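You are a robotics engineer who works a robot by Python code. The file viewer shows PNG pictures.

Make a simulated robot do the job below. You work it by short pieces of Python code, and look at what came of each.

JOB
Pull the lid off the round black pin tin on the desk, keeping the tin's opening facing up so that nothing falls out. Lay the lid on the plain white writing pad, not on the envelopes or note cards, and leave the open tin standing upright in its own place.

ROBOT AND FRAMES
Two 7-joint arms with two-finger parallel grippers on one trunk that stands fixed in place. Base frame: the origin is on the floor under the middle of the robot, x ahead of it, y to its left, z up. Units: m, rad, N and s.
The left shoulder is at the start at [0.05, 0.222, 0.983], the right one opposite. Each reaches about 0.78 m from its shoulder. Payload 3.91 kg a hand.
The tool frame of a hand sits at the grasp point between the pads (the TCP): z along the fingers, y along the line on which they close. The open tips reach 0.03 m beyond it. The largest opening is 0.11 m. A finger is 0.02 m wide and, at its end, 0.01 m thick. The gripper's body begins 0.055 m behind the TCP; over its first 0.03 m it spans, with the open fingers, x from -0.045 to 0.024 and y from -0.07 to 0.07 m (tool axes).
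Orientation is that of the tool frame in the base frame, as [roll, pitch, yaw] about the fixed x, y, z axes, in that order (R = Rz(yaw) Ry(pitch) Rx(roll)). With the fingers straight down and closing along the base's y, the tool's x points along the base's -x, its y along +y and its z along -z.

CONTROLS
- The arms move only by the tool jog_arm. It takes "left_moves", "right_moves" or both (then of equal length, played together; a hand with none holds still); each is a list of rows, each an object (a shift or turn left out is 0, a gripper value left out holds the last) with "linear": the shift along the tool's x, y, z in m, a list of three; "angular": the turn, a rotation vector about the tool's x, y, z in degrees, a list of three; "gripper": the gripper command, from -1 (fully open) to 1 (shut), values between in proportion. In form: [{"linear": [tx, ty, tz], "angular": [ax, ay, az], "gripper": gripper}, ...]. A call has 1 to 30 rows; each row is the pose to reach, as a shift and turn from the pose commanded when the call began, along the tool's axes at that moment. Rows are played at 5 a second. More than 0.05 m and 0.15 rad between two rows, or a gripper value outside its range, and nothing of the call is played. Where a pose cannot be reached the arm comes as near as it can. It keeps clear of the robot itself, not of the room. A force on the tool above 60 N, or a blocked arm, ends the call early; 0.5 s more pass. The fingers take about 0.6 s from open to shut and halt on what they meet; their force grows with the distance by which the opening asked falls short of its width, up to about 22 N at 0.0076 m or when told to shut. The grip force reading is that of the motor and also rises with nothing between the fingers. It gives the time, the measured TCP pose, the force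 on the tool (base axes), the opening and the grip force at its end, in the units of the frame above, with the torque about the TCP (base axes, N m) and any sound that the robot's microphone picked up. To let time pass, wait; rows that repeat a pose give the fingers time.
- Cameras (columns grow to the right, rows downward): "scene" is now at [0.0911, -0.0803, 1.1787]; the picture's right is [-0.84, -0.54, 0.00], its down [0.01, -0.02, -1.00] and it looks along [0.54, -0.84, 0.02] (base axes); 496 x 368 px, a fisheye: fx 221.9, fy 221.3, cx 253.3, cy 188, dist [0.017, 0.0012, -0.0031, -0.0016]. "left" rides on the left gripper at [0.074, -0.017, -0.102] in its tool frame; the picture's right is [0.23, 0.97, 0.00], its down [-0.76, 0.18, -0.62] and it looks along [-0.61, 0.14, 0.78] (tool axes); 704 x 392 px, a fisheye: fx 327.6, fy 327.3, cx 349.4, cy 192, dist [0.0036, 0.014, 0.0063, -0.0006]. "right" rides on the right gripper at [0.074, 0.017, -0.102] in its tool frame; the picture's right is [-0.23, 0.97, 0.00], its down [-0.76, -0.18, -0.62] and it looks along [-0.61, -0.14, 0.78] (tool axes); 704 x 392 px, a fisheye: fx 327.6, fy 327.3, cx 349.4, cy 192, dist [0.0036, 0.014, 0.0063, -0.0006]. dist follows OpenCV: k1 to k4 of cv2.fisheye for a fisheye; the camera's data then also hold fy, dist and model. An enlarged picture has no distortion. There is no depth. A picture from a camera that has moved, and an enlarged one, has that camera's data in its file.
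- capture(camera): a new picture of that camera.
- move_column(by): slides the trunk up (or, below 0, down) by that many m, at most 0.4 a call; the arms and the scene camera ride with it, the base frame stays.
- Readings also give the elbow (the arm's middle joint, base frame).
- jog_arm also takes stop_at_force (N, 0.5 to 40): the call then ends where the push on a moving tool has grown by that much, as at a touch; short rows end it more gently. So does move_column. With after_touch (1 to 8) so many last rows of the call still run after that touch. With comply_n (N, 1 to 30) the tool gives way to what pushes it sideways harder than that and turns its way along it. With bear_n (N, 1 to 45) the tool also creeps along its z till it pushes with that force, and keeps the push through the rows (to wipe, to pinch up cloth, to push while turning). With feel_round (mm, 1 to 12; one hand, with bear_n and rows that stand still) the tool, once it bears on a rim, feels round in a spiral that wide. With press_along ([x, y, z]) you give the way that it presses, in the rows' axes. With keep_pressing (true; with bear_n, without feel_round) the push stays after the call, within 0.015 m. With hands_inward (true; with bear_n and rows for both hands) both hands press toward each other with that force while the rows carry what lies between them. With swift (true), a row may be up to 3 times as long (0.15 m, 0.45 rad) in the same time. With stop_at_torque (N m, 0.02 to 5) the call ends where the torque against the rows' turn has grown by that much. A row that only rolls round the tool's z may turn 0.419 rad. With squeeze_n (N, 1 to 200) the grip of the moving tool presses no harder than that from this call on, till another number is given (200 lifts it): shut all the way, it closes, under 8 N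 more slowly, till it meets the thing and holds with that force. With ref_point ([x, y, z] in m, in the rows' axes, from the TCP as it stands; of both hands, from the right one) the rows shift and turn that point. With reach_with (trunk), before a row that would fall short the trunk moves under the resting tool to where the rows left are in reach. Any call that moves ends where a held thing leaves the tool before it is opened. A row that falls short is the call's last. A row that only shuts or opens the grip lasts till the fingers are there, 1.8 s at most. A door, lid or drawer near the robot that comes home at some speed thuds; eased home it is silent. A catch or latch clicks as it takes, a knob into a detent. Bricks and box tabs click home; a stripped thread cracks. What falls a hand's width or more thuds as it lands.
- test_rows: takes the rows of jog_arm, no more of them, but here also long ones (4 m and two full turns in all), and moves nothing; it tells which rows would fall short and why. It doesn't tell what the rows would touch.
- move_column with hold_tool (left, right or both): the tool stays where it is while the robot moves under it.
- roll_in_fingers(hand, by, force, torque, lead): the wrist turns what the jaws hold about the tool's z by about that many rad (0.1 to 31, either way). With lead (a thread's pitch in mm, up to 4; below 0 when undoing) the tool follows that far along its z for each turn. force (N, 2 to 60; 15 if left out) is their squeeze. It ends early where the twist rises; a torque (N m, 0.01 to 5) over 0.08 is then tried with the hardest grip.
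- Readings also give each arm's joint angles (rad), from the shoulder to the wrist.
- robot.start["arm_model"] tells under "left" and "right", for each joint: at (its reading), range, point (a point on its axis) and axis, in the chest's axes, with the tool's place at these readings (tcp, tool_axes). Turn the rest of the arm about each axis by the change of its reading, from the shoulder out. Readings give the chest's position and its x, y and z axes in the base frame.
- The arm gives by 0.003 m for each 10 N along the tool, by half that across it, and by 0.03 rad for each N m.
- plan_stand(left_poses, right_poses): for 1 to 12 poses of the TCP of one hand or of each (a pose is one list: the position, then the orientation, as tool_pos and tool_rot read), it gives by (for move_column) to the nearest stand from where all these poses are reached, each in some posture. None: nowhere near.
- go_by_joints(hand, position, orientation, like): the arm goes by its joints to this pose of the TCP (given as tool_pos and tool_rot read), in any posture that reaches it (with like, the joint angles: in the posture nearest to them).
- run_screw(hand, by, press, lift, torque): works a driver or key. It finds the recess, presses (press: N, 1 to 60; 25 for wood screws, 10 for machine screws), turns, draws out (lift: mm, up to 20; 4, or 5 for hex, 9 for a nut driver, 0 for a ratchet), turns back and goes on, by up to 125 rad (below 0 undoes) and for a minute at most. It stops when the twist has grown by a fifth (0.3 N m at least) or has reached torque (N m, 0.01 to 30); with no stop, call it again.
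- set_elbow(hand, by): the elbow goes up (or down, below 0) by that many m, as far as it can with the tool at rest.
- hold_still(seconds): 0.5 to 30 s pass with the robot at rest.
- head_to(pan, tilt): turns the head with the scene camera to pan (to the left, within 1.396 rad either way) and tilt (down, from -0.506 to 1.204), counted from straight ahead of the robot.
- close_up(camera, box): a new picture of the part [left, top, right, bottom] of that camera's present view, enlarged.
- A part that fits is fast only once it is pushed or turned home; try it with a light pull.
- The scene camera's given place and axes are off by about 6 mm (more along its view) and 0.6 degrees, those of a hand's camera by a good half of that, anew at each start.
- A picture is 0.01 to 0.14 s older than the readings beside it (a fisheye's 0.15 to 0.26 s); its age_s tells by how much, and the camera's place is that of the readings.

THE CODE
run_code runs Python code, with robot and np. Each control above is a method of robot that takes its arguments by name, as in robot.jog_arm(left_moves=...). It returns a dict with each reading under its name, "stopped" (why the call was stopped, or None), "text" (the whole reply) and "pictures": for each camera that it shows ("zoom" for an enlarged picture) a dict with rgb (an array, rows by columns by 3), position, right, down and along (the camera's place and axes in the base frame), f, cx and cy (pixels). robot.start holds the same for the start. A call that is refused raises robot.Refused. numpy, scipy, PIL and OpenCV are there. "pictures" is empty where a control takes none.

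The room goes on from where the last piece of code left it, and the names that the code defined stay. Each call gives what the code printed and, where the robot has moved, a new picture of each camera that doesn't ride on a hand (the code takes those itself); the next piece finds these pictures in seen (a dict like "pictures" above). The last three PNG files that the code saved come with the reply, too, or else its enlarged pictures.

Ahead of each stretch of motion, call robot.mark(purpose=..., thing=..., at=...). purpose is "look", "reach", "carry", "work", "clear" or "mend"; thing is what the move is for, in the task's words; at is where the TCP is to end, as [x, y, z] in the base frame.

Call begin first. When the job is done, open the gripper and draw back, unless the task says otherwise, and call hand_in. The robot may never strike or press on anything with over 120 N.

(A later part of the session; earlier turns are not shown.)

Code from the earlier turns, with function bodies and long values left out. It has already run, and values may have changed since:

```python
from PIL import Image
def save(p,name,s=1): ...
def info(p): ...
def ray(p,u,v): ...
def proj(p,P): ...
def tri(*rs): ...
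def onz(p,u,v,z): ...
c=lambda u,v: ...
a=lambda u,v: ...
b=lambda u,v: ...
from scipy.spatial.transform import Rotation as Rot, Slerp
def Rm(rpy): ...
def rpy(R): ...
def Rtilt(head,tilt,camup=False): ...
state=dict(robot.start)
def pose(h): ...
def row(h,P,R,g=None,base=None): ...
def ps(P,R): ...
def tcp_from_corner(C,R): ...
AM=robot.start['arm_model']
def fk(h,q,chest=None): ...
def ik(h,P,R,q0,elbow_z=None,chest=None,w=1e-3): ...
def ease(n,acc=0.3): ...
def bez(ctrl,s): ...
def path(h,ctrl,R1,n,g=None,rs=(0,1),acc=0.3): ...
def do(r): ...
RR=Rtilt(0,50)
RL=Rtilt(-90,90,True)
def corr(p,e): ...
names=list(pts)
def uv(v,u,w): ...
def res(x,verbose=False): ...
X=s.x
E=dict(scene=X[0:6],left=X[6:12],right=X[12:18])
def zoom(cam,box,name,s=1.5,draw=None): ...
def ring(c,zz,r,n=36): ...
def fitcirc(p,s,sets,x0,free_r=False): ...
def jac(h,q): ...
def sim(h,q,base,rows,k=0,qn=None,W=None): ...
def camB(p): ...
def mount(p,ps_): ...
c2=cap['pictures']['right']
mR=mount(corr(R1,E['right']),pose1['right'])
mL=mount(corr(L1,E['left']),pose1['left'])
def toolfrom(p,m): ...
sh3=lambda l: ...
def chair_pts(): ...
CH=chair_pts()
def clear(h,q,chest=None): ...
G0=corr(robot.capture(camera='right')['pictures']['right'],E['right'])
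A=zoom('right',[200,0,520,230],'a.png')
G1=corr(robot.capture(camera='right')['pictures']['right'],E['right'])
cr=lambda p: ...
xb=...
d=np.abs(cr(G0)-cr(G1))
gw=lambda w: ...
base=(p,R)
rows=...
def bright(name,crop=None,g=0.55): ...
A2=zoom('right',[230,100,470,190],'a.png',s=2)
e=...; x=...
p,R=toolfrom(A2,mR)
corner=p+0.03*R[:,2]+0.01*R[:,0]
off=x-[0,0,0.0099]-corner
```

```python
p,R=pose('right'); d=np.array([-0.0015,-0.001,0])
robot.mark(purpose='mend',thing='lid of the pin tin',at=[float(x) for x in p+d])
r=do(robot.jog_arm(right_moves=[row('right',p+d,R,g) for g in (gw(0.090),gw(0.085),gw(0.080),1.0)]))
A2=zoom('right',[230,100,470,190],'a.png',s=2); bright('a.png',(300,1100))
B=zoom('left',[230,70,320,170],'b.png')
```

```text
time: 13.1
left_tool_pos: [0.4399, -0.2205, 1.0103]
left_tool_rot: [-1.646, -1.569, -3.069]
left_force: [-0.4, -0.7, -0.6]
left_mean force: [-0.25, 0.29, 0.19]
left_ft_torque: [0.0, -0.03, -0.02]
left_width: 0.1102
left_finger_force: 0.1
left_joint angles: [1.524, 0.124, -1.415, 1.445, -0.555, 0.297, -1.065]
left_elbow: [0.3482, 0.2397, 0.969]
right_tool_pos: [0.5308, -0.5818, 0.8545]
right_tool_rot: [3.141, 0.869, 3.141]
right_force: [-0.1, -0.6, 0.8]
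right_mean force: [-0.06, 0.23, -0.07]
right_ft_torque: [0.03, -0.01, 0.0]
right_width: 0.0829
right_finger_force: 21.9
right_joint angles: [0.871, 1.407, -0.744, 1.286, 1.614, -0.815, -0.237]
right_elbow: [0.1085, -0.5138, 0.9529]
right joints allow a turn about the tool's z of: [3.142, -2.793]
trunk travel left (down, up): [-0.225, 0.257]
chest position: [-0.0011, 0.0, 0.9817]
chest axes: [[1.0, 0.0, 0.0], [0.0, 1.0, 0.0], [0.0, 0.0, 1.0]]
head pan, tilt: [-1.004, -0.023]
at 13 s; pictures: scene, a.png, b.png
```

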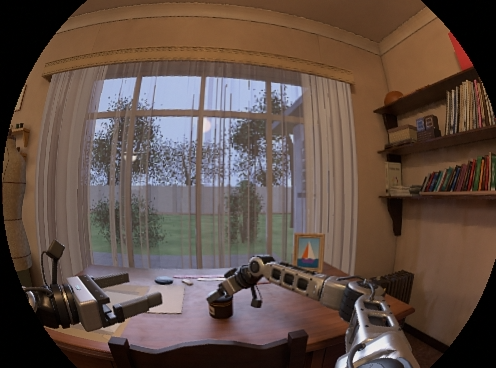

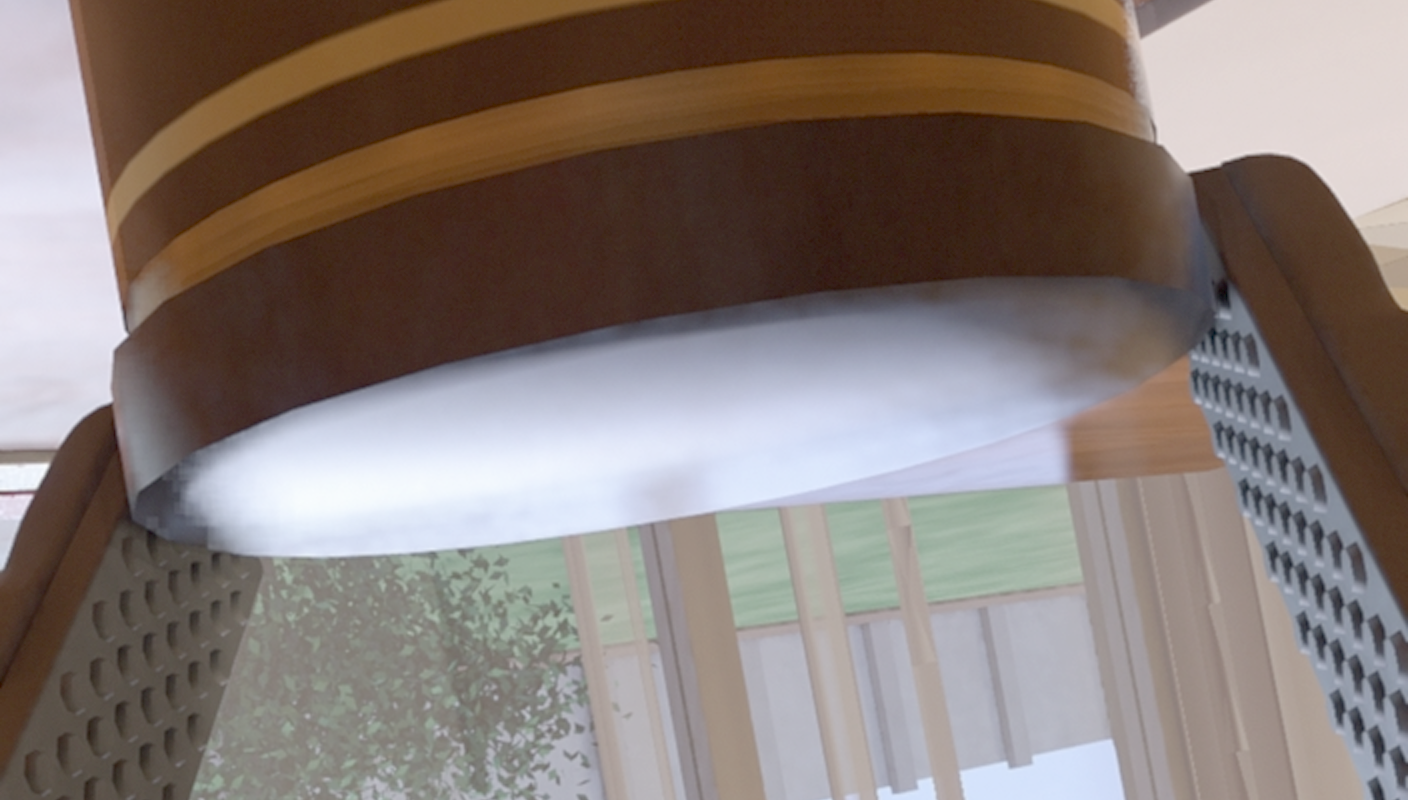

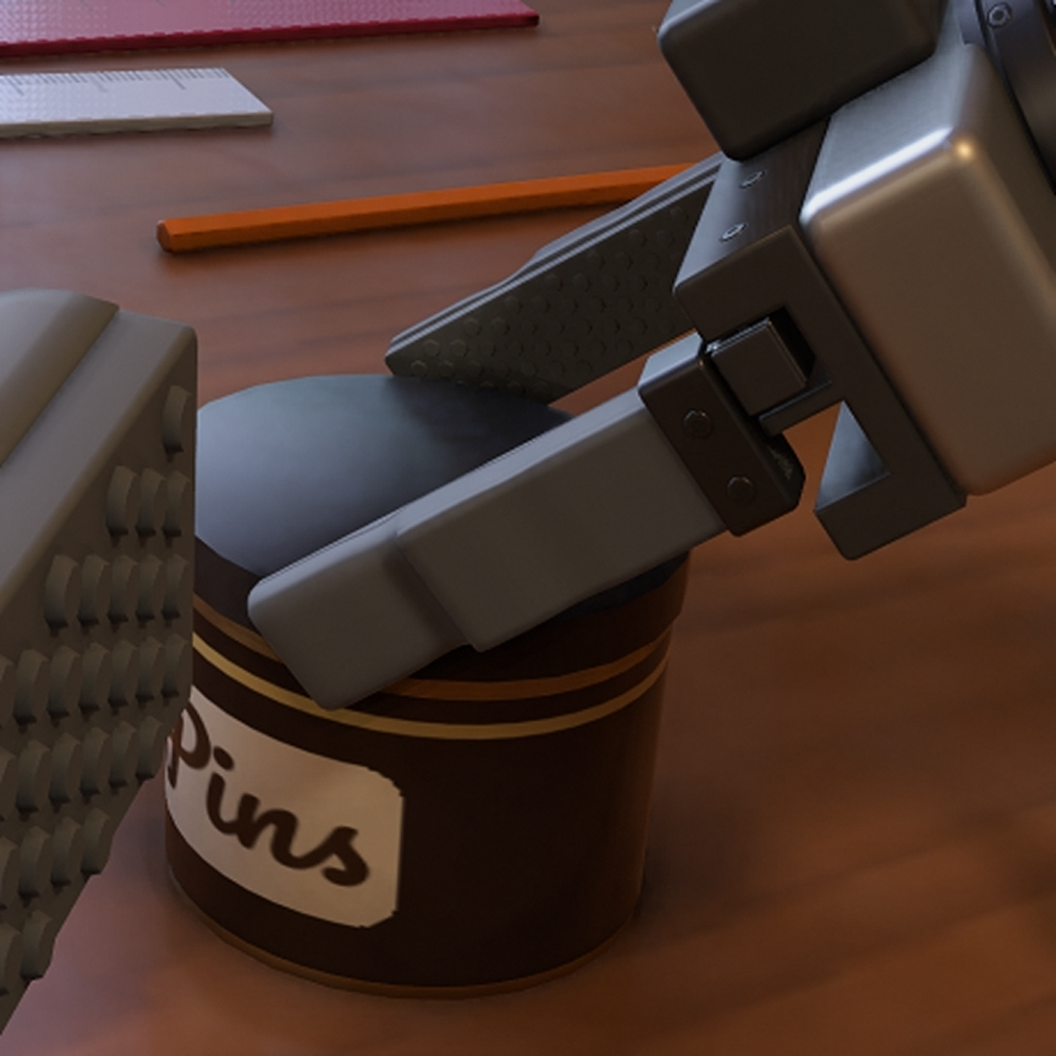

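```python
x,e=fitcirc(A2,2,[(0,0.0417,sh3([(205,449),(290,412),(460,360),(640,320),(850,288),(1020,276),(1120,280),(1180,291)])),
  (-0.0099,0.0417,sh3([(113,352),(180,292),(290,238),(440,187),(620,146),(800,121),(950,114),(1080,123),(1155,146),(1192,178)]))],[0.54,-0.581,0.842])
p,R=toolfrom(A2,mR); LIDT=R.T@(x-[0,0,0.0099]-p); print(x,e,'skirt bottom centre from tcp',R@LIDT, 'from corner',R@(LIDT-[0.01,0,0.03]))
lidoff=RR@LIDT
HT=np.array([0.44,-0.35,0.990])   # tin's base centre at the two-hand hold
Pm=HT+[0,0,0.0645]-lidoff; PL=np.array([0.44,-0.335,1.0103]); print(Pm)
p0,_=pose('right')
n=23
rr=path('right',[p0+[0,0,0.16],[Pm[0]+0.02,-0.52,Pm[2]],[Pm[0],-0.45,Pm[2]],Pm],RR,n,acc=0.35)
l2=path('left',[PL],RL,10,acc=0.45); lr=[{}]*(n-8)+l2; rr=rr+[rr[-1]]*2
o=sim('right',state['right_joint angles'],pose('right'),rr)
b=pose('right'); bl=pose('left')
for r_,l_,q in zip(rr,lr,o):
    P=b[0]+b[1]@np.array(r_['linear']); T=P+lidoff-[0,0,0.0645]; cam=P+RR@np.array([0.08,0.018,-0.109])
    print(np.round(P,3),'arm %.3f'%clear('right',q)[0],'tin %.3f'%np.linalg.norm(CH-T,axis=1).min(),'cam %.3f'%np.linalg.norm(CH-cam,axis=1).min(),'left y',np.round((bl[0]+bl[1]@np.array(l_.get('linear',[0,0,0])))[1],3))
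lr=[l_ if l_ else {'linear':[0,0,0]} for l_ in lr]
print(robot.test_rows(right_moves=rr,left_moves=lr)['text'])
```

```text
[ 0.5437 -0.5828  0.8429] [-0.2 -0.1 -0.   0.   0.1  0.1  0.  -0.   0.1 -0.  -0.   0.   0.   0.
 -0.   0.  -0.1  0. ] skirt bottom centre from tcp [ 0.0119  0.0002 -0.023 ] from corner [-0.0047  0.0002  0.0039]
[ 0.4281 -0.3502  1.0776]
right rows 23 max step 0.0256 0.0
left rows 10 max step 0.0195 0.001
[ 0.531 -0.582  0.857] arm 0.097 tin 0.325 cam 0.191 left y -0.22
[ 0.531 -0.582  0.861] arm 0.098 tin 0.324 cam 0.190 left y -0.22
[ 0.531 -0.582  0.868] arm 0.100 tin 0.321 cam 0.189 left y -0.22
[ 0.53  -0.581  0.879] arm 0.103 tin 0.316 cam 0.188 left y -0.22
[ 0.529 -0.58   0.895] arm 0.107 tin 0.310 cam 0.186 left y -0.22
[ 0.526 -0.578  0.915] arm 0.112 tin 0.302 cam 0.185 left y -0.22
[ 0.522 -0.574  0.938] arm 0.119 tin 0.292 cam 0.184 left y -0.22
[ 0.515 -0.568  0.961] arm 0.122 tin 0.280 cam 0.184 left y -0.22
[ 0.507 -0.56   0.984] arm 0.125 tin 0.268 cam 0.184 left y -0.22
[ 0.497 -0.55   1.005] arm 0.128 tin 0.254 cam 0.185 left y -0.22
[ 0.486 -0.536  1.024] arm 0.131 tin 0.240 cam 0.186 left y -0.22
[ 0.474 -0.521  1.041] arm 0.135 tin 0.224 cam 0.187 left y -0.22
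[ 0.462 -0.502  1.054] arm 0.137 tin 0.207 cam 0.187 left y -0.22
[ 0.452 -0.481  1.064] arm 0.138 tin 0.190 cam 0.188 left y -0.22
[ 0.443 -0.458  1.071] arm 0.137 tin 0.173 cam 0.188 left y -0.22
[ 0.436 -0.434  1.075] arm 0.133 tin 0.156 cam 0.189 left y -0.223
[ 0.432 -0.411  1.076] arm 0.127 tin 0.142 cam 0.190 left y -0.229
[ 0.43  -0.391  1.077] arm 0.121 tin 0.131 cam 0.191 left y -0.241
[ 0.429 -0.375  1.077] arm 0.115 tin 0.123 cam 0.191 left y -0.258
[ 0.428 -0.363  1.078] arm 0.111 tin 0.118 cam 0.192 left y -0.278
[ 0.428 -0.356  1.078] arm 0.109 tin 0.114 cam 0.192 left y -0.297
[ 0.428 -0.352  1.078] arm 0.108 tin 0.113 cam 0.192 left y -0.315
[ 0.428 -0.35   1.078] arm 0.107 tin 0.112 cam 0.192 left y -0.327
[ 0.428 -0.35   1.078] arm 0.107 tin 0.112 cam 0.192 left y -0.333
[ 0.428 -0.35   1.078] arm 0.107 tin 0.112 cam 0.192 left y -0.335
every row is in reach
at 13 s; pictures: scene
```

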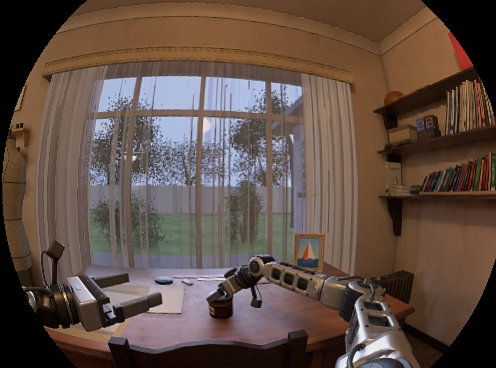

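```python
robot.mark(purpose='carry',thing='pin tin, to the left hand',at=[float(x) for x in Pm])
r=do(robot.jog_arm(right_moves=rr,left_moves=lr))
D=np.r_[ring(HT,0.990,0.0405),ring(HT,1.0545,0.0417)]
A=zoom('right',[150,0,550,230],'a.png',draw=D); B=zoom('left',[150,0,550,260],'b.png',draw=D); S2=zoom('scene',[90,170,290,350],'c.png',s=2)
```

```text
time: 18.6
left_tool_pos: [0.4416, -0.3358, 1.0103]
left_tool_rot: [-1.664, -1.569, -3.052]
left_force: [0.6, 0.4, 0.6]
left_ft_torque: [-0.03, 0.0, 0.0]
left_width: 0.1102
left_finger_force: 0.1
left_joint angles: [1.504, -0.297, -1.361, 0.96, -0.588, 0.367, -1.145]
left_elbow: [0.3306, 0.1146, 0.9747]
right_tool_pos: [0.4279, -0.3501, 1.0795]
right_tool_rot: [-3.14, 0.869, -3.14]
right_force: [0.5, -0.1, -1.4]
right_ft_torque: [0.03, 0.02, 0.01]
right_width: 0.0829
right_finger_force: 21.7
right_joint angles: [1.443, 1.236, -0.553, 2.033, 1.34, -1.735, 0.623]
right_elbow: [0.1583, -0.5021, 0.9918]
left joints allow a turn about the tool's z of: [2.094, -5.061]
right joints allow a turn about the tool's z of: [2.443, -3.491]
trunk travel left (down, up): [-0.225, 0.257]
chest position: [0.0006, 0.0008, 0.9857]
chest axes: [[1.0, 0.0, -0.0001], [0.0, 1.0, 0.0], [0.0001, 0.0, 1.0]]
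head pan, tilt: [-1.004, -0.023]
at 19 s; pictures: scene, a.png, b.png, c.png
```

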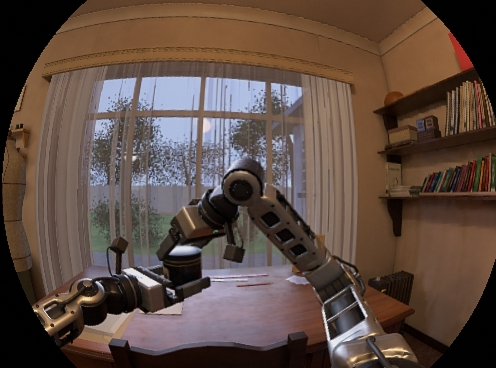

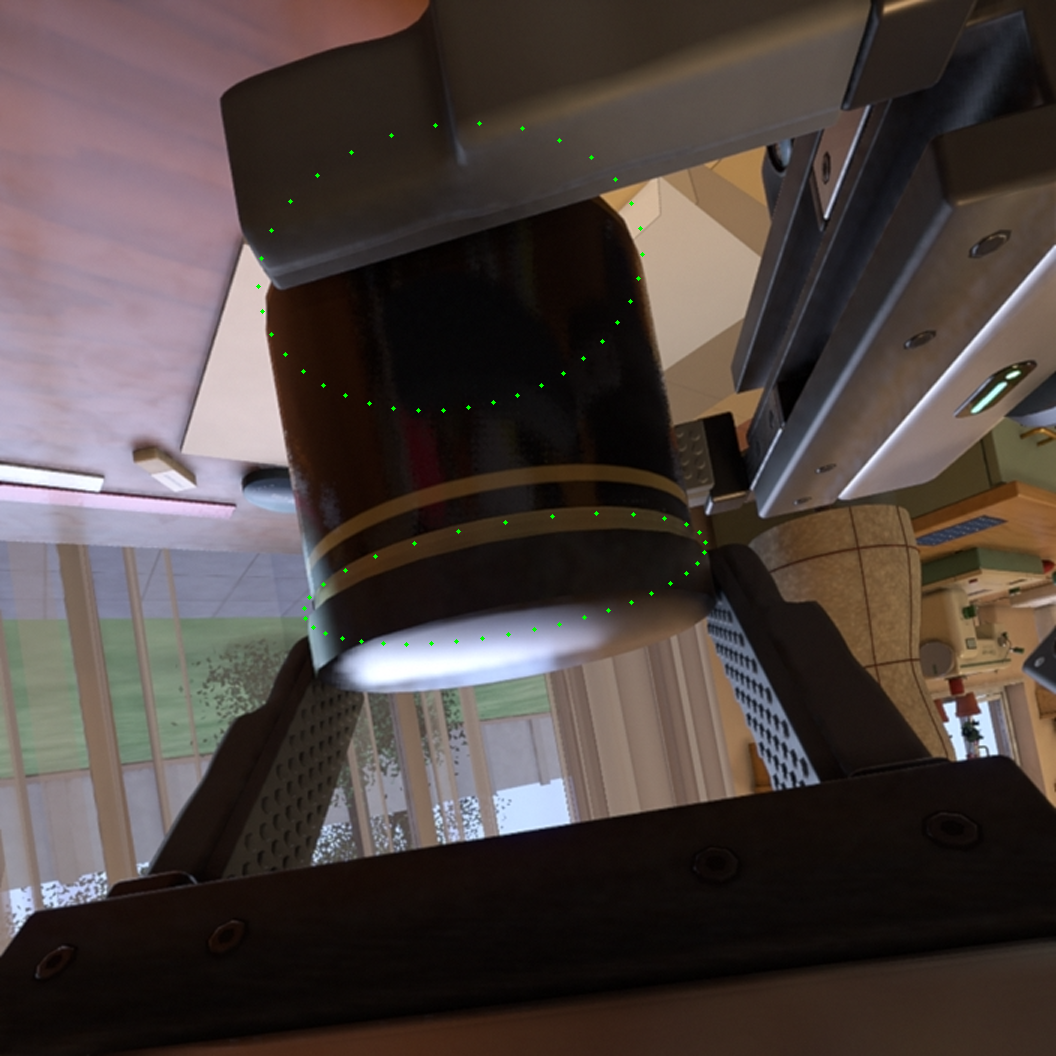

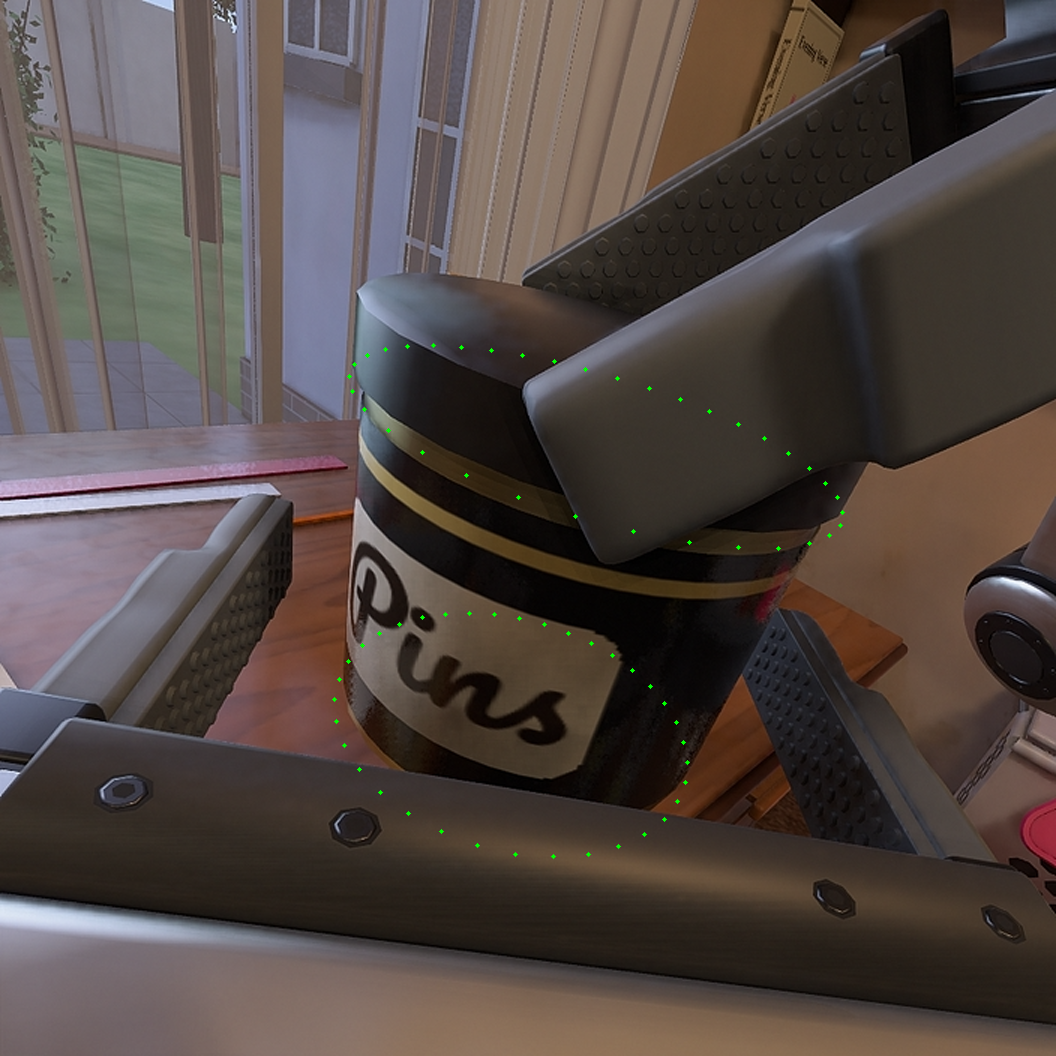

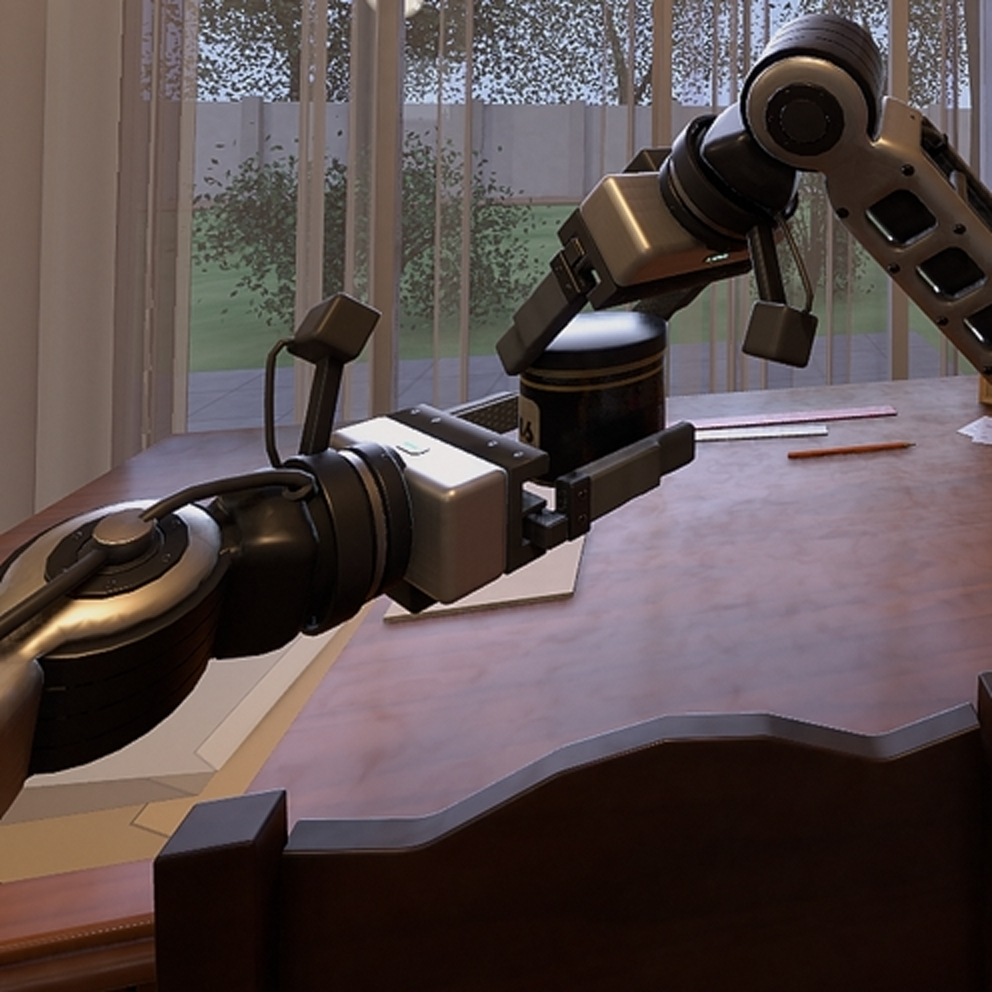

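```python
pl,Rl=toolfrom(B,mL); pr,Rr=toolfrom(A,mR); print('left tcp by camera',pl,'right',pr,'lid',pr+Rr@LIDT)
x,e=fitcirc(B,1.5,[(0,0.0417,[(357,372),(385,405),(440,441),(500,471),(560,496),(720,529),(780,531),(822,524)]),(0.0099,0.0417,[(358,293),(385,320),(440,352),(500,379),(400,273),(460,276),(520,286)])],[0.44,-0.35,1.056]); print(x,e)
dx=float(np.clip(0.5*(x[0]-pl[0])+0.5*((pr+Rr@LIDT)[0]-0.5*(pl[0]+state['left_tool_pos'][0])),-0.002,0.002)); print('dx',dx)
p,R=pose('left')
robot.mark(purpose='reach',thing='body of the pin tin',at=[float(v) for v in p+[dx,0,0]])
r=do(robot.jog_arm(left_moves=[row('left',p+[dx,0,0],R,g) for g in (gw(0.092),gw(0.084),gw(0.078),1.0)]))
A=zoom('right',[150,0,550,230],'a.png'); B=zoom('left',[150,0,550,260],'b.png')
```

```text
left tcp by camera [ 0.4415 -0.3354  1.0113] right [ 0.4287 -0.35    1.08  ] lid [ 0.4405 -0.3498  1.0569]
[ 0.4397 -0.3514  1.0563] [-0.3 -0.2 -0.1  0.2  0.5  0.1 -0.  -0.2  0.1  0.   0.1  0.2 -0.   0.2
  0.4]
dx -0.0013949727698780445
time: 20.0
left_tool_pos: [0.4392, -0.3367, 1.0105]
left_tool_rot: [-1.943, -1.57, -2.772]
left_force: [0.0, 0.1, 0.4]
left_mean force: [-0.39, 0.08, 0.08]
left_ft_torque: [0.02, 0.0, -0.06]
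left_width: 0.0792
left_finger_force: 21.6
left_joint angles: [1.504, -0.29, -1.367, 0.972, -0.588, 0.358, -1.138]
left_elbow: [0.3297, 0.1188, 0.9712]
right_tool_pos: [0.428, -0.3503, 1.0794]
right_tool_rot: [-3.14, 0.869, -3.14]
right_force: [-0.2, 0.9, -1.2]
right_mean force: [0.27, -0.21, -0.78]
right_ft_torque: [0.02, -0.01, 0.06]
right_width: 0.0829
right_finger_force: 21.4
right_joint angles: [1.442, 1.237, -0.552, 2.033, 1.342, -1.733, 0.621]
right_elbow: [0.1583, -0.5021, 0.9918]
left joints allow a turn about the tool's z of: [2.094, -5.061]
trunk travel left (down, up): [-0.225, 0.257]
chest position: [0.0005, 0.0008, 0.9857]
chest axes: [[1.0, 0.0, -0.0001], [0.0, 1.0, 0.0], [0.0001, 0.0, 1.0]]
head pan, tilt: [-1.004, -0.023]
at 20 s; pictures: scene, a.png, b.png
```

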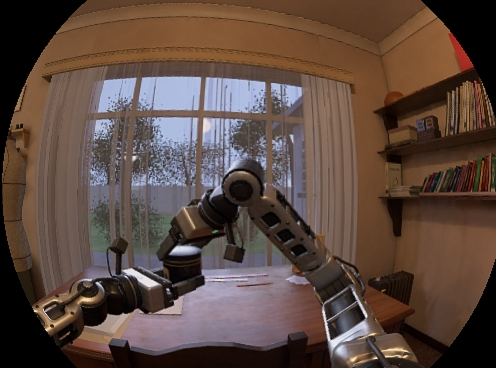

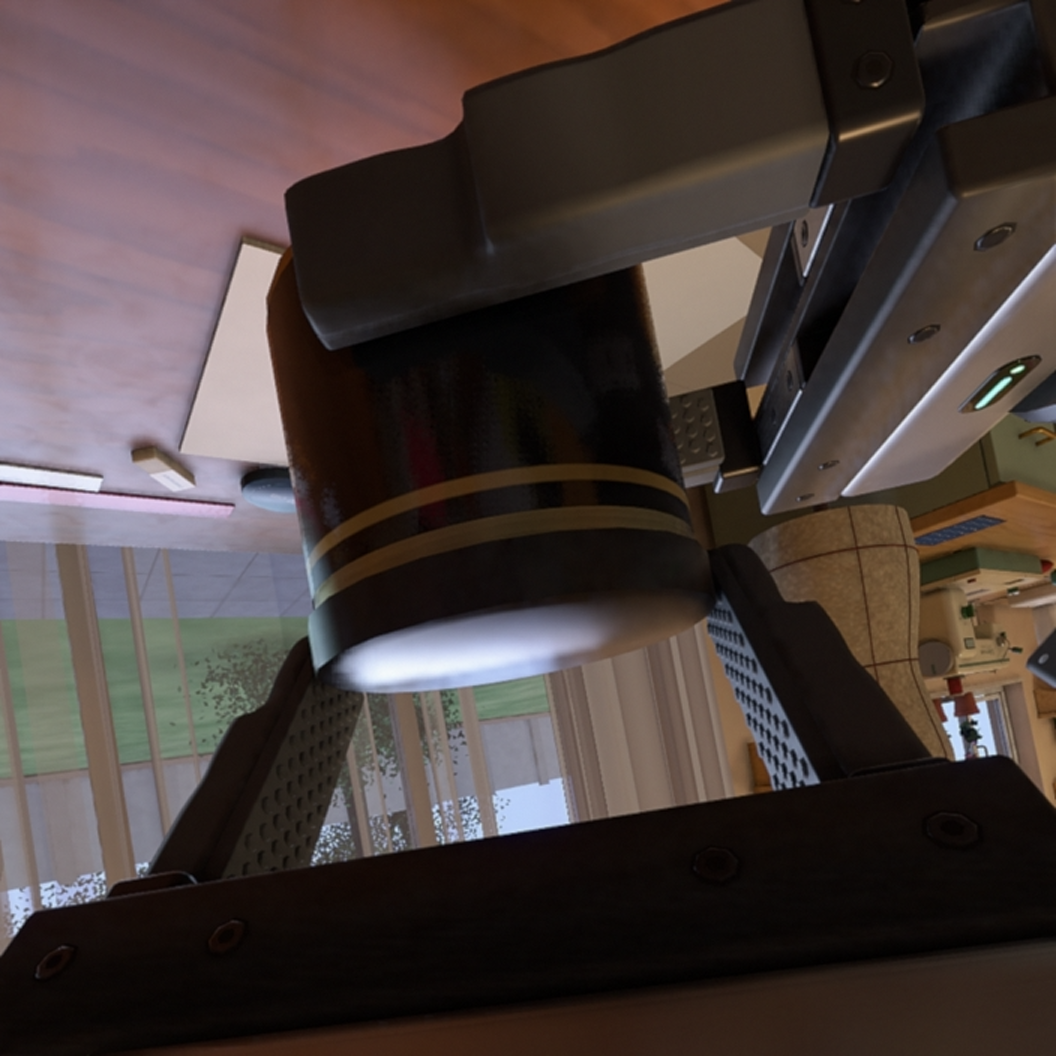

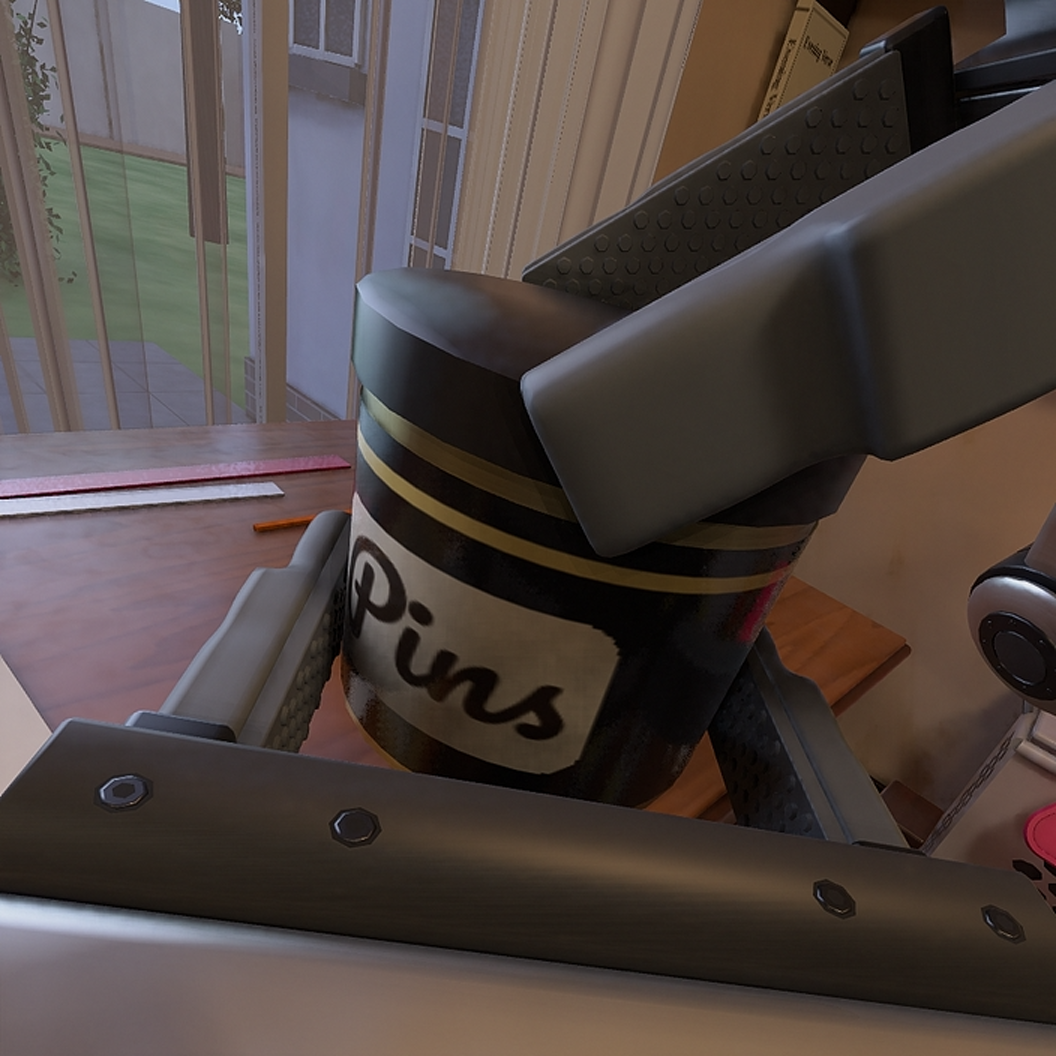

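```python
p,R=pose('right')
robot.mark(purpose='work',thing='pull the lid off the pin tin',at=[float(v) for v in p+[0,0,0.026]])
r=do(robot.jog_arm(right_moves=[row('right',p+[0,0,d],R) for d in (0.001,0.003,0.005,0.007,0.009,0.011,0.013,0.016,0.019,0.022,0.025,0.026)]))
A=zoom('right',[150,0,550,230],'a.png'); B=zoom('left',[150,0,550,260],'b.png')
```

```text
time: 22.7
left_tool_pos: [0.4391, -0.3367, 1.011]
left_tool_rot: [-1.75, -1.569, -2.961]
left_force: [1.0, 0.0, -0.3]
left_ft_torque: [0.0, -0.03, 0.0]
left_width: 0.0792
left_finger_force: 21.3
left_joint angles: [1.506, -0.29, -1.368, 0.974, -0.588, 0.354, -1.136]
left_elbow: [0.3297, 0.1188, 0.9712]
right_tool_pos: [0.4277, -0.3496, 1.1038]
right_tool_rot: [-3.14, 0.869, 3.141]
right_force: [-0.2, -0.1, -0.3]
right_ft_torque: [-0.02, 0.0, 0.0]
right_width: 0.0829
right_finger_force: 21.4
right_joint angles: [1.538, 1.166, -0.557, 1.963, 1.332, -1.826, 0.597]
right_elbow: [0.176, -0.4927, 0.999]
right joints allow a turn about the tool's z of: [2.443, -3.491]
trunk travel left (down, up): [-0.225, 0.257]
chest position: [0.0006, 0.0008, 0.9857]
chest axes: [[1.0, 0.0, -0.0001], [0.0, 1.0, 0.0], [0.0001, 0.0, 1.0]]
head pan, tilt: [-1.004, -0.023]
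heard: pop
at 23 s; pictures: scene, a.png, b.png
```

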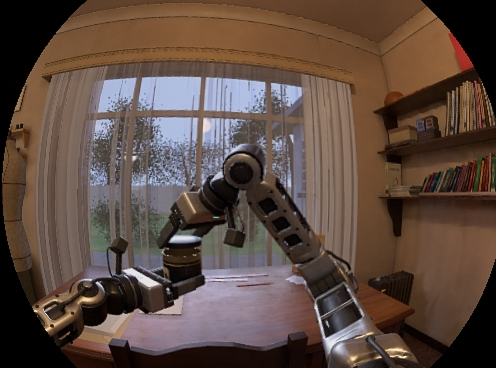

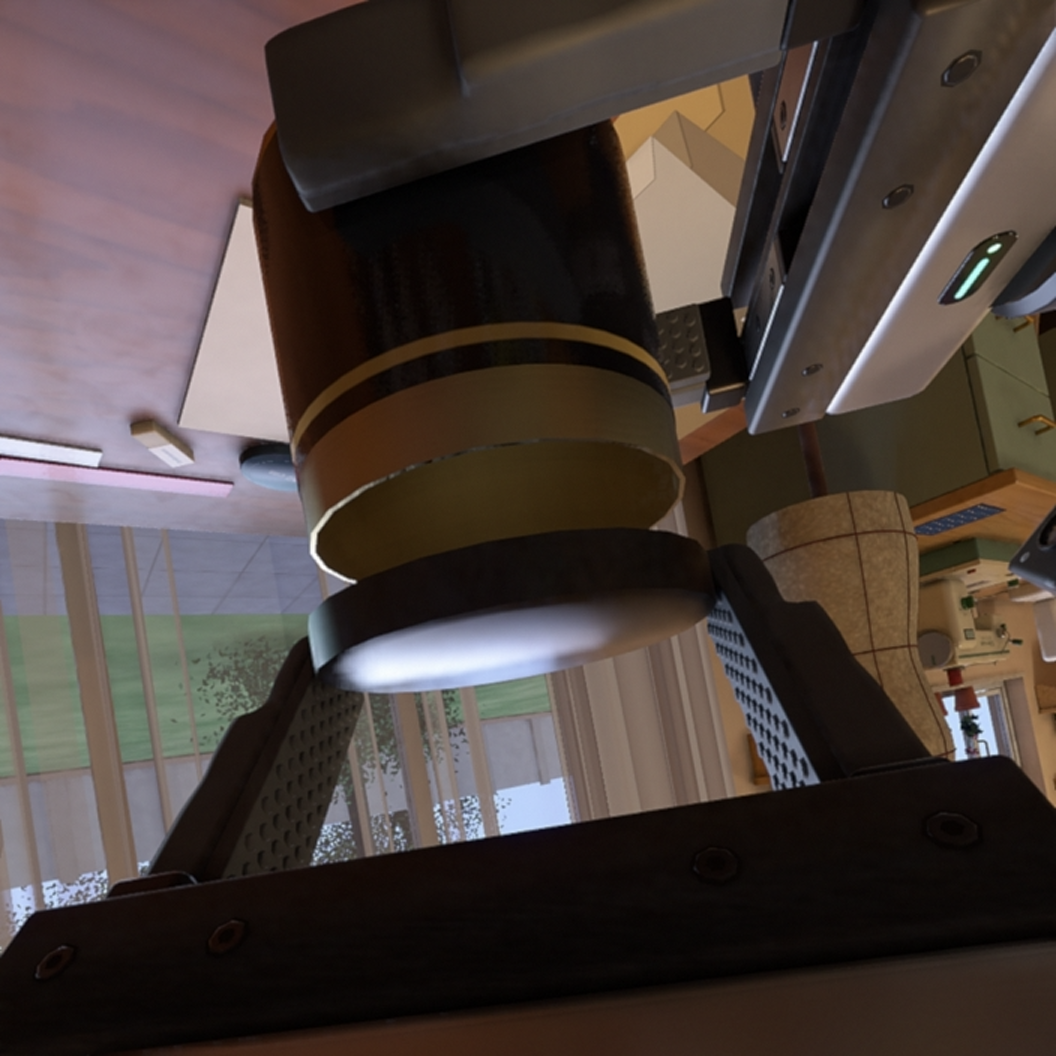

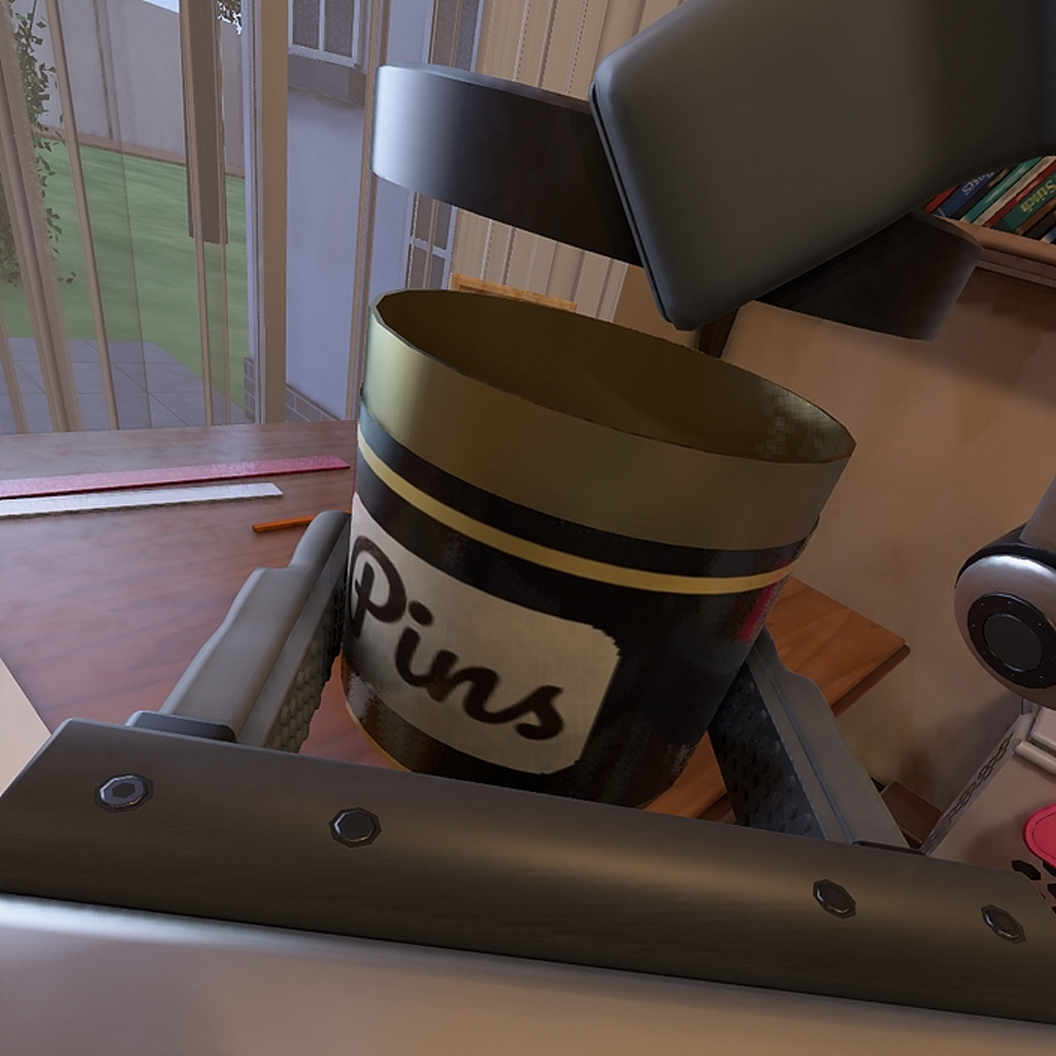

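```python
o_,d_=ray(S2,800/2,366/2); c_=np.array([0.4279,-0.3501,1.0795])+RR@np.array([0.08,0.018,-0.109]); print('cam lowest z rel. TCP',(o_+d_*((c_-o_)@d_))[2]-1.0795)
PAD={n:X[30+3*names.index(n):33+3*names.index(n)] for n in('nr','nl','fl','fr')}
mid=(PAD['nr']+PAD['nl'])/2; inw=((PAD['fr']+PAD['fl'])/2-mid); inw/=np.linalg.norm(inw); lat=PAD['nl']-PAD['nr']; lat/=np.linalg.norm(lat)
LT=mid+0.06*inw-0.012*lat; LT[2]=0.7727; Rp=Rtilt(-21.5,50)
Pp=LT+[0,0,0.004]-Rp@LIDT; print('lid target',LT,'tcp',Pp,'wrist dist',np.linalg.norm(Pp-0.19*Rp[:,2]-[0.0506,-0.2214,0.9857]))
def swivel(h,q,dz):
    q=np.array(q,float); lo,hi=np.array(AM[h]['range']).T; P,R,pts=fk(h,q); z0=pts[3][2]; best=q.copy()
    for it in range(600):
        J,p0,r0=jac(h,q); nvec=np.linalg.svd(J)[2][-1]
        zc=fk(h,q)[2][3][2]; g=(fk(h,q+1e-4*nvec)[2][3][2]-zc)/1e-4
        if zc>=z0+dz or abs(g)<2e-3: break
        qn=q+0.015*np.sign(g)*nvec+np.linalg.pinv(J)@np.r_[P-p0,Rot.from_matrix(R@r0.T).as_rotvec()]
        if (qn<lo).any() or (qn>hi).any(): break
        q=qn
    return q
Ph=Pp+[0,0,0.02]
p0,_=pose('right')
rr=path('right',[p0+[0.10,-0.09,0.02],Pp+[-0.02,0.008,0.17],Ph],Rp,20)
for dz in (0,0.05,0.10,0.14,0.18):
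    q=swivel('right',state['right_joint angles'],dz); o=sim('right',q,pose('right'),rr+[row('right',Pp,Rp)])
    print(dz,np.round(q,2),fk('right',q)[2][3],'->',np.round(o[-1],2),*clear('right',o[-1]),'min',min(clear('right',a)[0] for a in o))
```

```text
cam lowest z rel. TCP -0.0031354525247506704
lid target [ 0.7267 -0.4871  0.7727] tcp [ 0.7156 -0.483   0.7998] wrist dist 0.5726108808307191
right rows 20 max step 0.0322 0.026
0 [ 1.54  1.17 -0.56  1.96  1.33 -1.83  0.6 ] [ 0.178  -0.4908  0.9985] -> [ 1.25  0.6  -0.85  0.58  0.72 -0.78  0.35] 0.02360694452220056 [ 0.2965 -0.3761  0.9182] min 0.02360694452220056
0.05 [ 2.31  1.32 -1.49  1.96  1.52 -1.54  0.64] [ 0.1178 -0.5051  1.0486] -> [ 1.5   0.65 -1.73  0.58  1.3  -0.6   0.53] 0.06667297216247234 [ 0.2979 -0.3869  0.9645] min 0.06667297216247234
0.1 [ 2.96  1.27 -2.25  1.96  1.64 -1.35  0.64] [ 0.0816 -0.5007  1.0858] -> [ 1.65  0.6  -2.28  0.58  1.76 -0.46  0.54] 0.08979681119338485 [ 0.3054 -0.3762  0.9927] min 0.08979681119338485
0.14 [ 2.96  1.27 -2.25  1.96  1.64 -1.35  0.64] [ 0.0816 -0.5007  1.0858] -> [ 1.65  0.6  -2.28  0.58  1.76 -0.46  0.54] 0.08979681119338485 [ 0.3054 -0.3762  0.9927] min 0.08979681119338485
0.18 [ 2.96  1.27 -2.25  1.96  1.64 -1.35  0.64] [ 0.0816 -0.5007  1.0858] -> [ 1.65  0.6  -2.28  0.58  1.76 -0.46  0.54] 0.08979681119338485 [ 0.3054 -0.3762  0.9927] min 0.08979681119338485
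at 23 s; pictures: none, as the robot has not moved
```

```python
Ph=Pp+np.array([-0.018,0.007,0.135])
n=18
rr=path('right',[p0+[0.09,-0.09,0.03],Ph+[-0.04,0.015,0.10],Ph],Rp,n)
PLb=np.array([0.43,-0.175,1.02])
l2=path('left',[PLb],RL,14,acc=0.45); lr=l2+[l2[-1]]*(n-14)
o=sim('right',state['right_joint angles'],pose('right'),rr); ol=sim('left',state['left_joint angles'],pose('left'),lr)
def armpts(h,q):
    p,R,pts=fk(h,q); return np.array([a+(b-a)*t for a,b in [(pts[1],pts[3]),(pts[3],pts[5]),(pts[5],p-0.06*R[:,2])] for t in np.linspace(0,1,20)]),p,R
for q,ql in zip(o,ol):
    S,p,R=armpts('right',q); pl,Rl,_=fk('left',ql); T=np.r_[ring(pl+[0,-0.015,0],pl[2]+0.056,0.04),ring(pl+[0,-0.015,0],pl[2]-0.02,0.055)]
    cam=p+R@np.array([0.08,0.018,-0.109])
    print(np.round(p,3),'chair %.3f'%clear('right',q)[0],'arm-tin %.3f'%np.linalg.norm(S[:,None]-T[None],axis=2).min(),'cam-tin %.3f'%np.linalg.norm(T-cam,axis=1).min(),'left-chair %.3f'%clear('left',ql)[0])
keep=dict(state); state['right_tool_pos']=list(Ph); state['right_tool_rot']=rpy(Rp)
r2=path('right',[Pp+[0,0,0.06],Pp],Rp,10); b2=pose('right'); state.update(keep)
for dz in (0,0.04,0.06,0.07,0.08,0.1):
    q=swivel('right',o[-1],dz); o2=sim('right',q,b2,r2); S,p,R=armpts('right',o2[-1])
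    print(dz,np.round(q,2),fk('right',q)[2][3],'->',np.round(o2[-1],2),*clear('right',o2[-1]),'arm-tin %.3f'%np.linalg.norm(S[:,None]-T[None],axis=2).min())
print(robot.test_rows(right_moves=rr+[row('right',Pp,Rp)],left_moves=lr+[lr[-1]])['text'])
```

```text
right rows 18 max step 0.0286 0.029
left rows 14 max step 0.0199 0.0
[ 0.43  -0.352  1.104] chair 0.108 arm-tin 0.078 cam-tin 0.115 left-chair 0.116
[ 0.435 -0.356  1.106] chair 0.107 arm-tin 0.078 cam-tin 0.110 left-chair 0.116
[ 0.445 -0.365  1.108] chair 0.107 arm-tin 0.079 cam-tin 0.101 left-chair 0.117
[ 0.461 -0.379  1.109] chair 0.106 arm-tin 0.081 cam-tin 0.089 left-chair 0.118
[ 0.483 -0.394  1.108] chair 0.104 arm-tin 0.087 cam-tin 0.079 left-chair 0.118
[ 0.507 -0.408  1.103] chair 0.103 arm-tin 0.104 cam-tin 0.077 left-chair 0.120
[ 0.532 -0.42   1.094] chair 0.101 arm-tin 0.128 cam-tin 0.085 left-chair 0.123
[ 0.556 -0.431  1.083] chair 0.099 arm-tin 0.154 cam-tin 0.103 left-chair 0.128
[ 0.579 -0.44   1.069] chair 0.097 arm-tin 0.172 cam-tin 0.126 left-chair 0.134
[ 0.602 -0.448  1.054] chair 0.095 arm-tin 0.180 cam-tin 0.150 left-chair 0.141
[ 0.623 -0.455  1.036] chair 0.091 arm-tin 0.186 cam-tin 0.163 left-chair 0.146
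[ 0.643 -0.46   1.016] chair 0.088 arm-tin 0.189 cam-tin 0.175 left-chair 0.150
[ 0.662 -0.465  0.995] chair 0.084 arm-tin 0.185 cam-tin 0.187 left-chair 0.152
[ 0.677 -0.47   0.974] chair 0.079 arm-tin 0.178 cam-tin 0.198 left-chair 0.152
[ 0.688 -0.473  0.956] chair 0.076 arm-tin 0.172 cam-tin 0.207 left-chair 0.152
[ 0.694 -0.475  0.944] chair 0.073 arm-tin 0.168 cam-tin 0.213 left-chair 0.152
[ 0.697 -0.476  0.937] chair 0.072 arm-tin 0.166 cam-tin 0.217 left-chair 0.152
[ 0.698 -0.476  0.935] chair 0.071 arm-tin 0.166 cam-tin 0.218 left-chair 0.152
right rows 10 max step 0.0189 0.0
0 [ 1.43  0.69 -0.85  0.81  0.73 -1.11  0.37] [ 0.2893 -0.3991  0.9656] -> [ 1.25  0.6  -0.86  0.58  0.72 -0.78  0.35] 0.02392651743416959 [ 0.2965 -0.3763  0.9185] arm-tin 0.173
0.04 [ 1.65  0.76 -1.42  0.81  1.08 -0.96  0.5 ] [ 0.2782 -0.4131  1.0058] -> [ 1.41  0.65 -1.43  0.58  1.1  -0.67  0.49] 0.05200689982557227 [ 0.2959 -0.3869  0.9483] arm-tin 0.171
0.06 [ 1.76  0.77 -1.7   0.81  1.26 -0.88  0.54] [ 0.2753 -0.4133  1.0264] -> [ 1.49  0.66 -1.7   0.58  1.28 -0.61  0.53] 0.06544231921100244 [ 0.2976 -0.387   0.9631] arm-tin 0.167
0.07 [ 1.81  0.76 -1.82  0.81  1.34 -0.85  0.56] [ 0.2745 -0.412   1.0359] -> [ 1.53  0.65 -1.82  0.58  1.37 -0.58  0.54] 0.07109737250348125 [ 0.2988 -0.386   0.9696] arm-tin 0.165
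0.08 [ 1.87  0.75 -1.96  0.81  1.43 -0.8   0.57] [ 0.274  -0.4096  1.046 ] -> [ 1.56  0.64 -1.95  0.58  1.47 -0.55  0.55] 0.07700445996133792 [ 0.3003 -0.3842  0.9763] arm-tin 0.163
0.1 [ 1.97  0.7  -2.24  0.81  1.64 -0.71  0.57] [ 0.2744 -0.4013  1.0664] -> [ 1.63  0.61 -2.21  0.58  1.69 -0.48  0.55] 0.08720126221055789 [ 0.3041 -0.3785  0.9891] arm-tin 0.157
every row is in reach
at 23 s; pictures: scene
```

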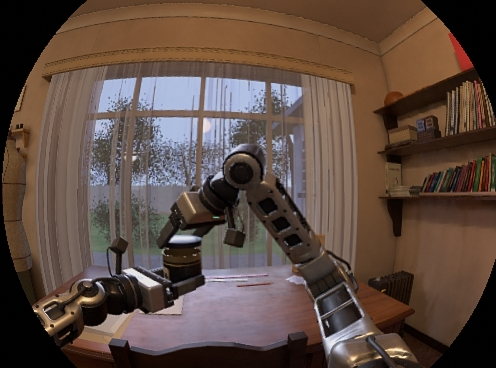

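```python
Ph=Pp+np.array([-0.015,0.006,0.19]); n=17
rr=path('right',[p0+[0.09,-0.09,0.03],Ph+[-0.05,0.018,0.09],Ph],Rp,n)
PLb=np.array([0.435,-0.20,1.015])
l2=path('left',[PLb],RL,14,acc=0.45); lr=l2+[l2[-1]]*(n-14)
o=sim('right',state['right_joint angles'],pose('right'),rr); print('chair',min(clear('right',q)[0] for q in o))
t=robot.test_rows(right_moves=rr,left_moves=lr)['text']; print(t)
if t.startswith('every'):
    robot.mark(purpose='carry',thing='lid, to the writing pad',at=[float(v) for v in Ph])
    r=do(robot.jog_arm(right_moves=rr,left_moves=lr))
    keep=dict(state); r2=path('right',[Pp+[0,0,0.08],Pp],Rp,10); b2=pose('right')
    for dz in (0.08,0.1,0.11,0.12,0.13):
        q=swivel('right',state['right_joint angles'],dz); o2=sim('right',q,b2,r2)
        print(dz,np.round(q,2),fk('right',q)[2][3],'->',np.round(o2[-1],2),*clear('right',o2[-1]))
    D=np.r_[ring(LT,LT[2],0.0417),np.array(list(PAD.values()))]
    R2=corr(robot.capture(camera='right')['pictures']['right'],E['right']); save(R2,'a.png',1.5)
    S2=zoom('scene',[90,200,420,368],'c.png',s=2.4,draw=D)
```

```text
right rows 17 max step 0.0282 0.03
left rows 14 max step 0.0167 0.0
chair 0.10605058673166473
every row is in reach
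time: 26.5
left_tool_pos: [0.4355, -0.1986, 1.0126]
left_tool_rot: [-1.745, -1.569, -2.966]
left_force: [-0.4, 0.3, -0.6]
left_ft_torque: [0.04, -0.01, 0.03]
left_width: 0.0792
left_finger_force: 21.5
left_joint angles: [1.518, 0.202, -1.408, 1.532, -0.59, 0.288, -1.023]
left_elbow: [0.3454, 0.2614, 0.97]
right_tool_pos: [0.7002, -0.4776, 0.994]
right_tool_rot: [3.137, 0.875, 2.772]
right_force: [0.1, 0.2, -1.1]
right_ft_torque: [0.01, -0.02, -0.01]
right_width: 0.0829
right_finger_force: 21.5
right_joint angles: [1.593, 0.618, -0.846, 0.656, 0.731, -1.161, 0.269]
right_elbow: [0.3002, -0.3793, 1.0016]
left joints allow a turn about the tool's z of: [2.443, -5.411]
right joints allow a turn about the tool's z of: [2.967, -3.316]
trunk travel left (down, up): [-0.225, 0.257]
chest position: [-0.0002, -0.0004, 0.9853]
chest axes: [[1.0, 0.0, 0.0], [0.0, 1.0, 0.0], [0.0, 0.0, 1.0]]
head pan, tilt: [-1.004, -0.023]
right rows 10 max step 0.027 0.001
0.08 [ 2.03  0.63 -2.22  0.66  1.77 -0.82  0.4 ] [ 0.2793 -0.3853  1.0845] -> [ 1.64  0.6  -2.26  0.58  1.74 -0.47  0.54] 0.08866544125146751 [ 0.3049 -0.3771  0.9912]
0.1 [ 2.11  0.56 -2.56  0.66  2.1  -0.72  0.35] [ 0.2801 -0.3713  1.1028] -> [ 1.7   0.54 -2.55  0.58  2.05 -0.4   0.49] 0.09690076411811813 [ 0.3105 -0.3664  1.0033]
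0.11 [ 2.11  0.56 -2.56  0.66  2.1  -0.72  0.35] [ 0.2801 -0.3713  1.1028] -> [ 1.7   0.54 -2.55  0.58  2.05 -0.4   0.49] 0.09690076411811813 [ 0.3105 -0.3664  1.0033]
0.12 [ 2.11  0.56 -2.56  0.66  2.1  -0.72  0.35] [ 0.2801 -0.3713  1.1028] -> [ 1.7   0.54 -2.55  0.58  2.05 -0.4   0.49] 0.09690076411811813 [ 0.3105 -0.3664  1.0033]
0.13 [ 2.11  0.56 -2.56  0.66  2.1  -0.72  0.35] [ 0.2801 -0.3713  1.1028] -> [ 1.7   0.54 -2.55  0.58  2.05 -0.4   0.49] 0.09690076411811813 [ 0.3105 -0.3664  1.0033]
at 27 s; pictures: scene, a.png, c.png
```

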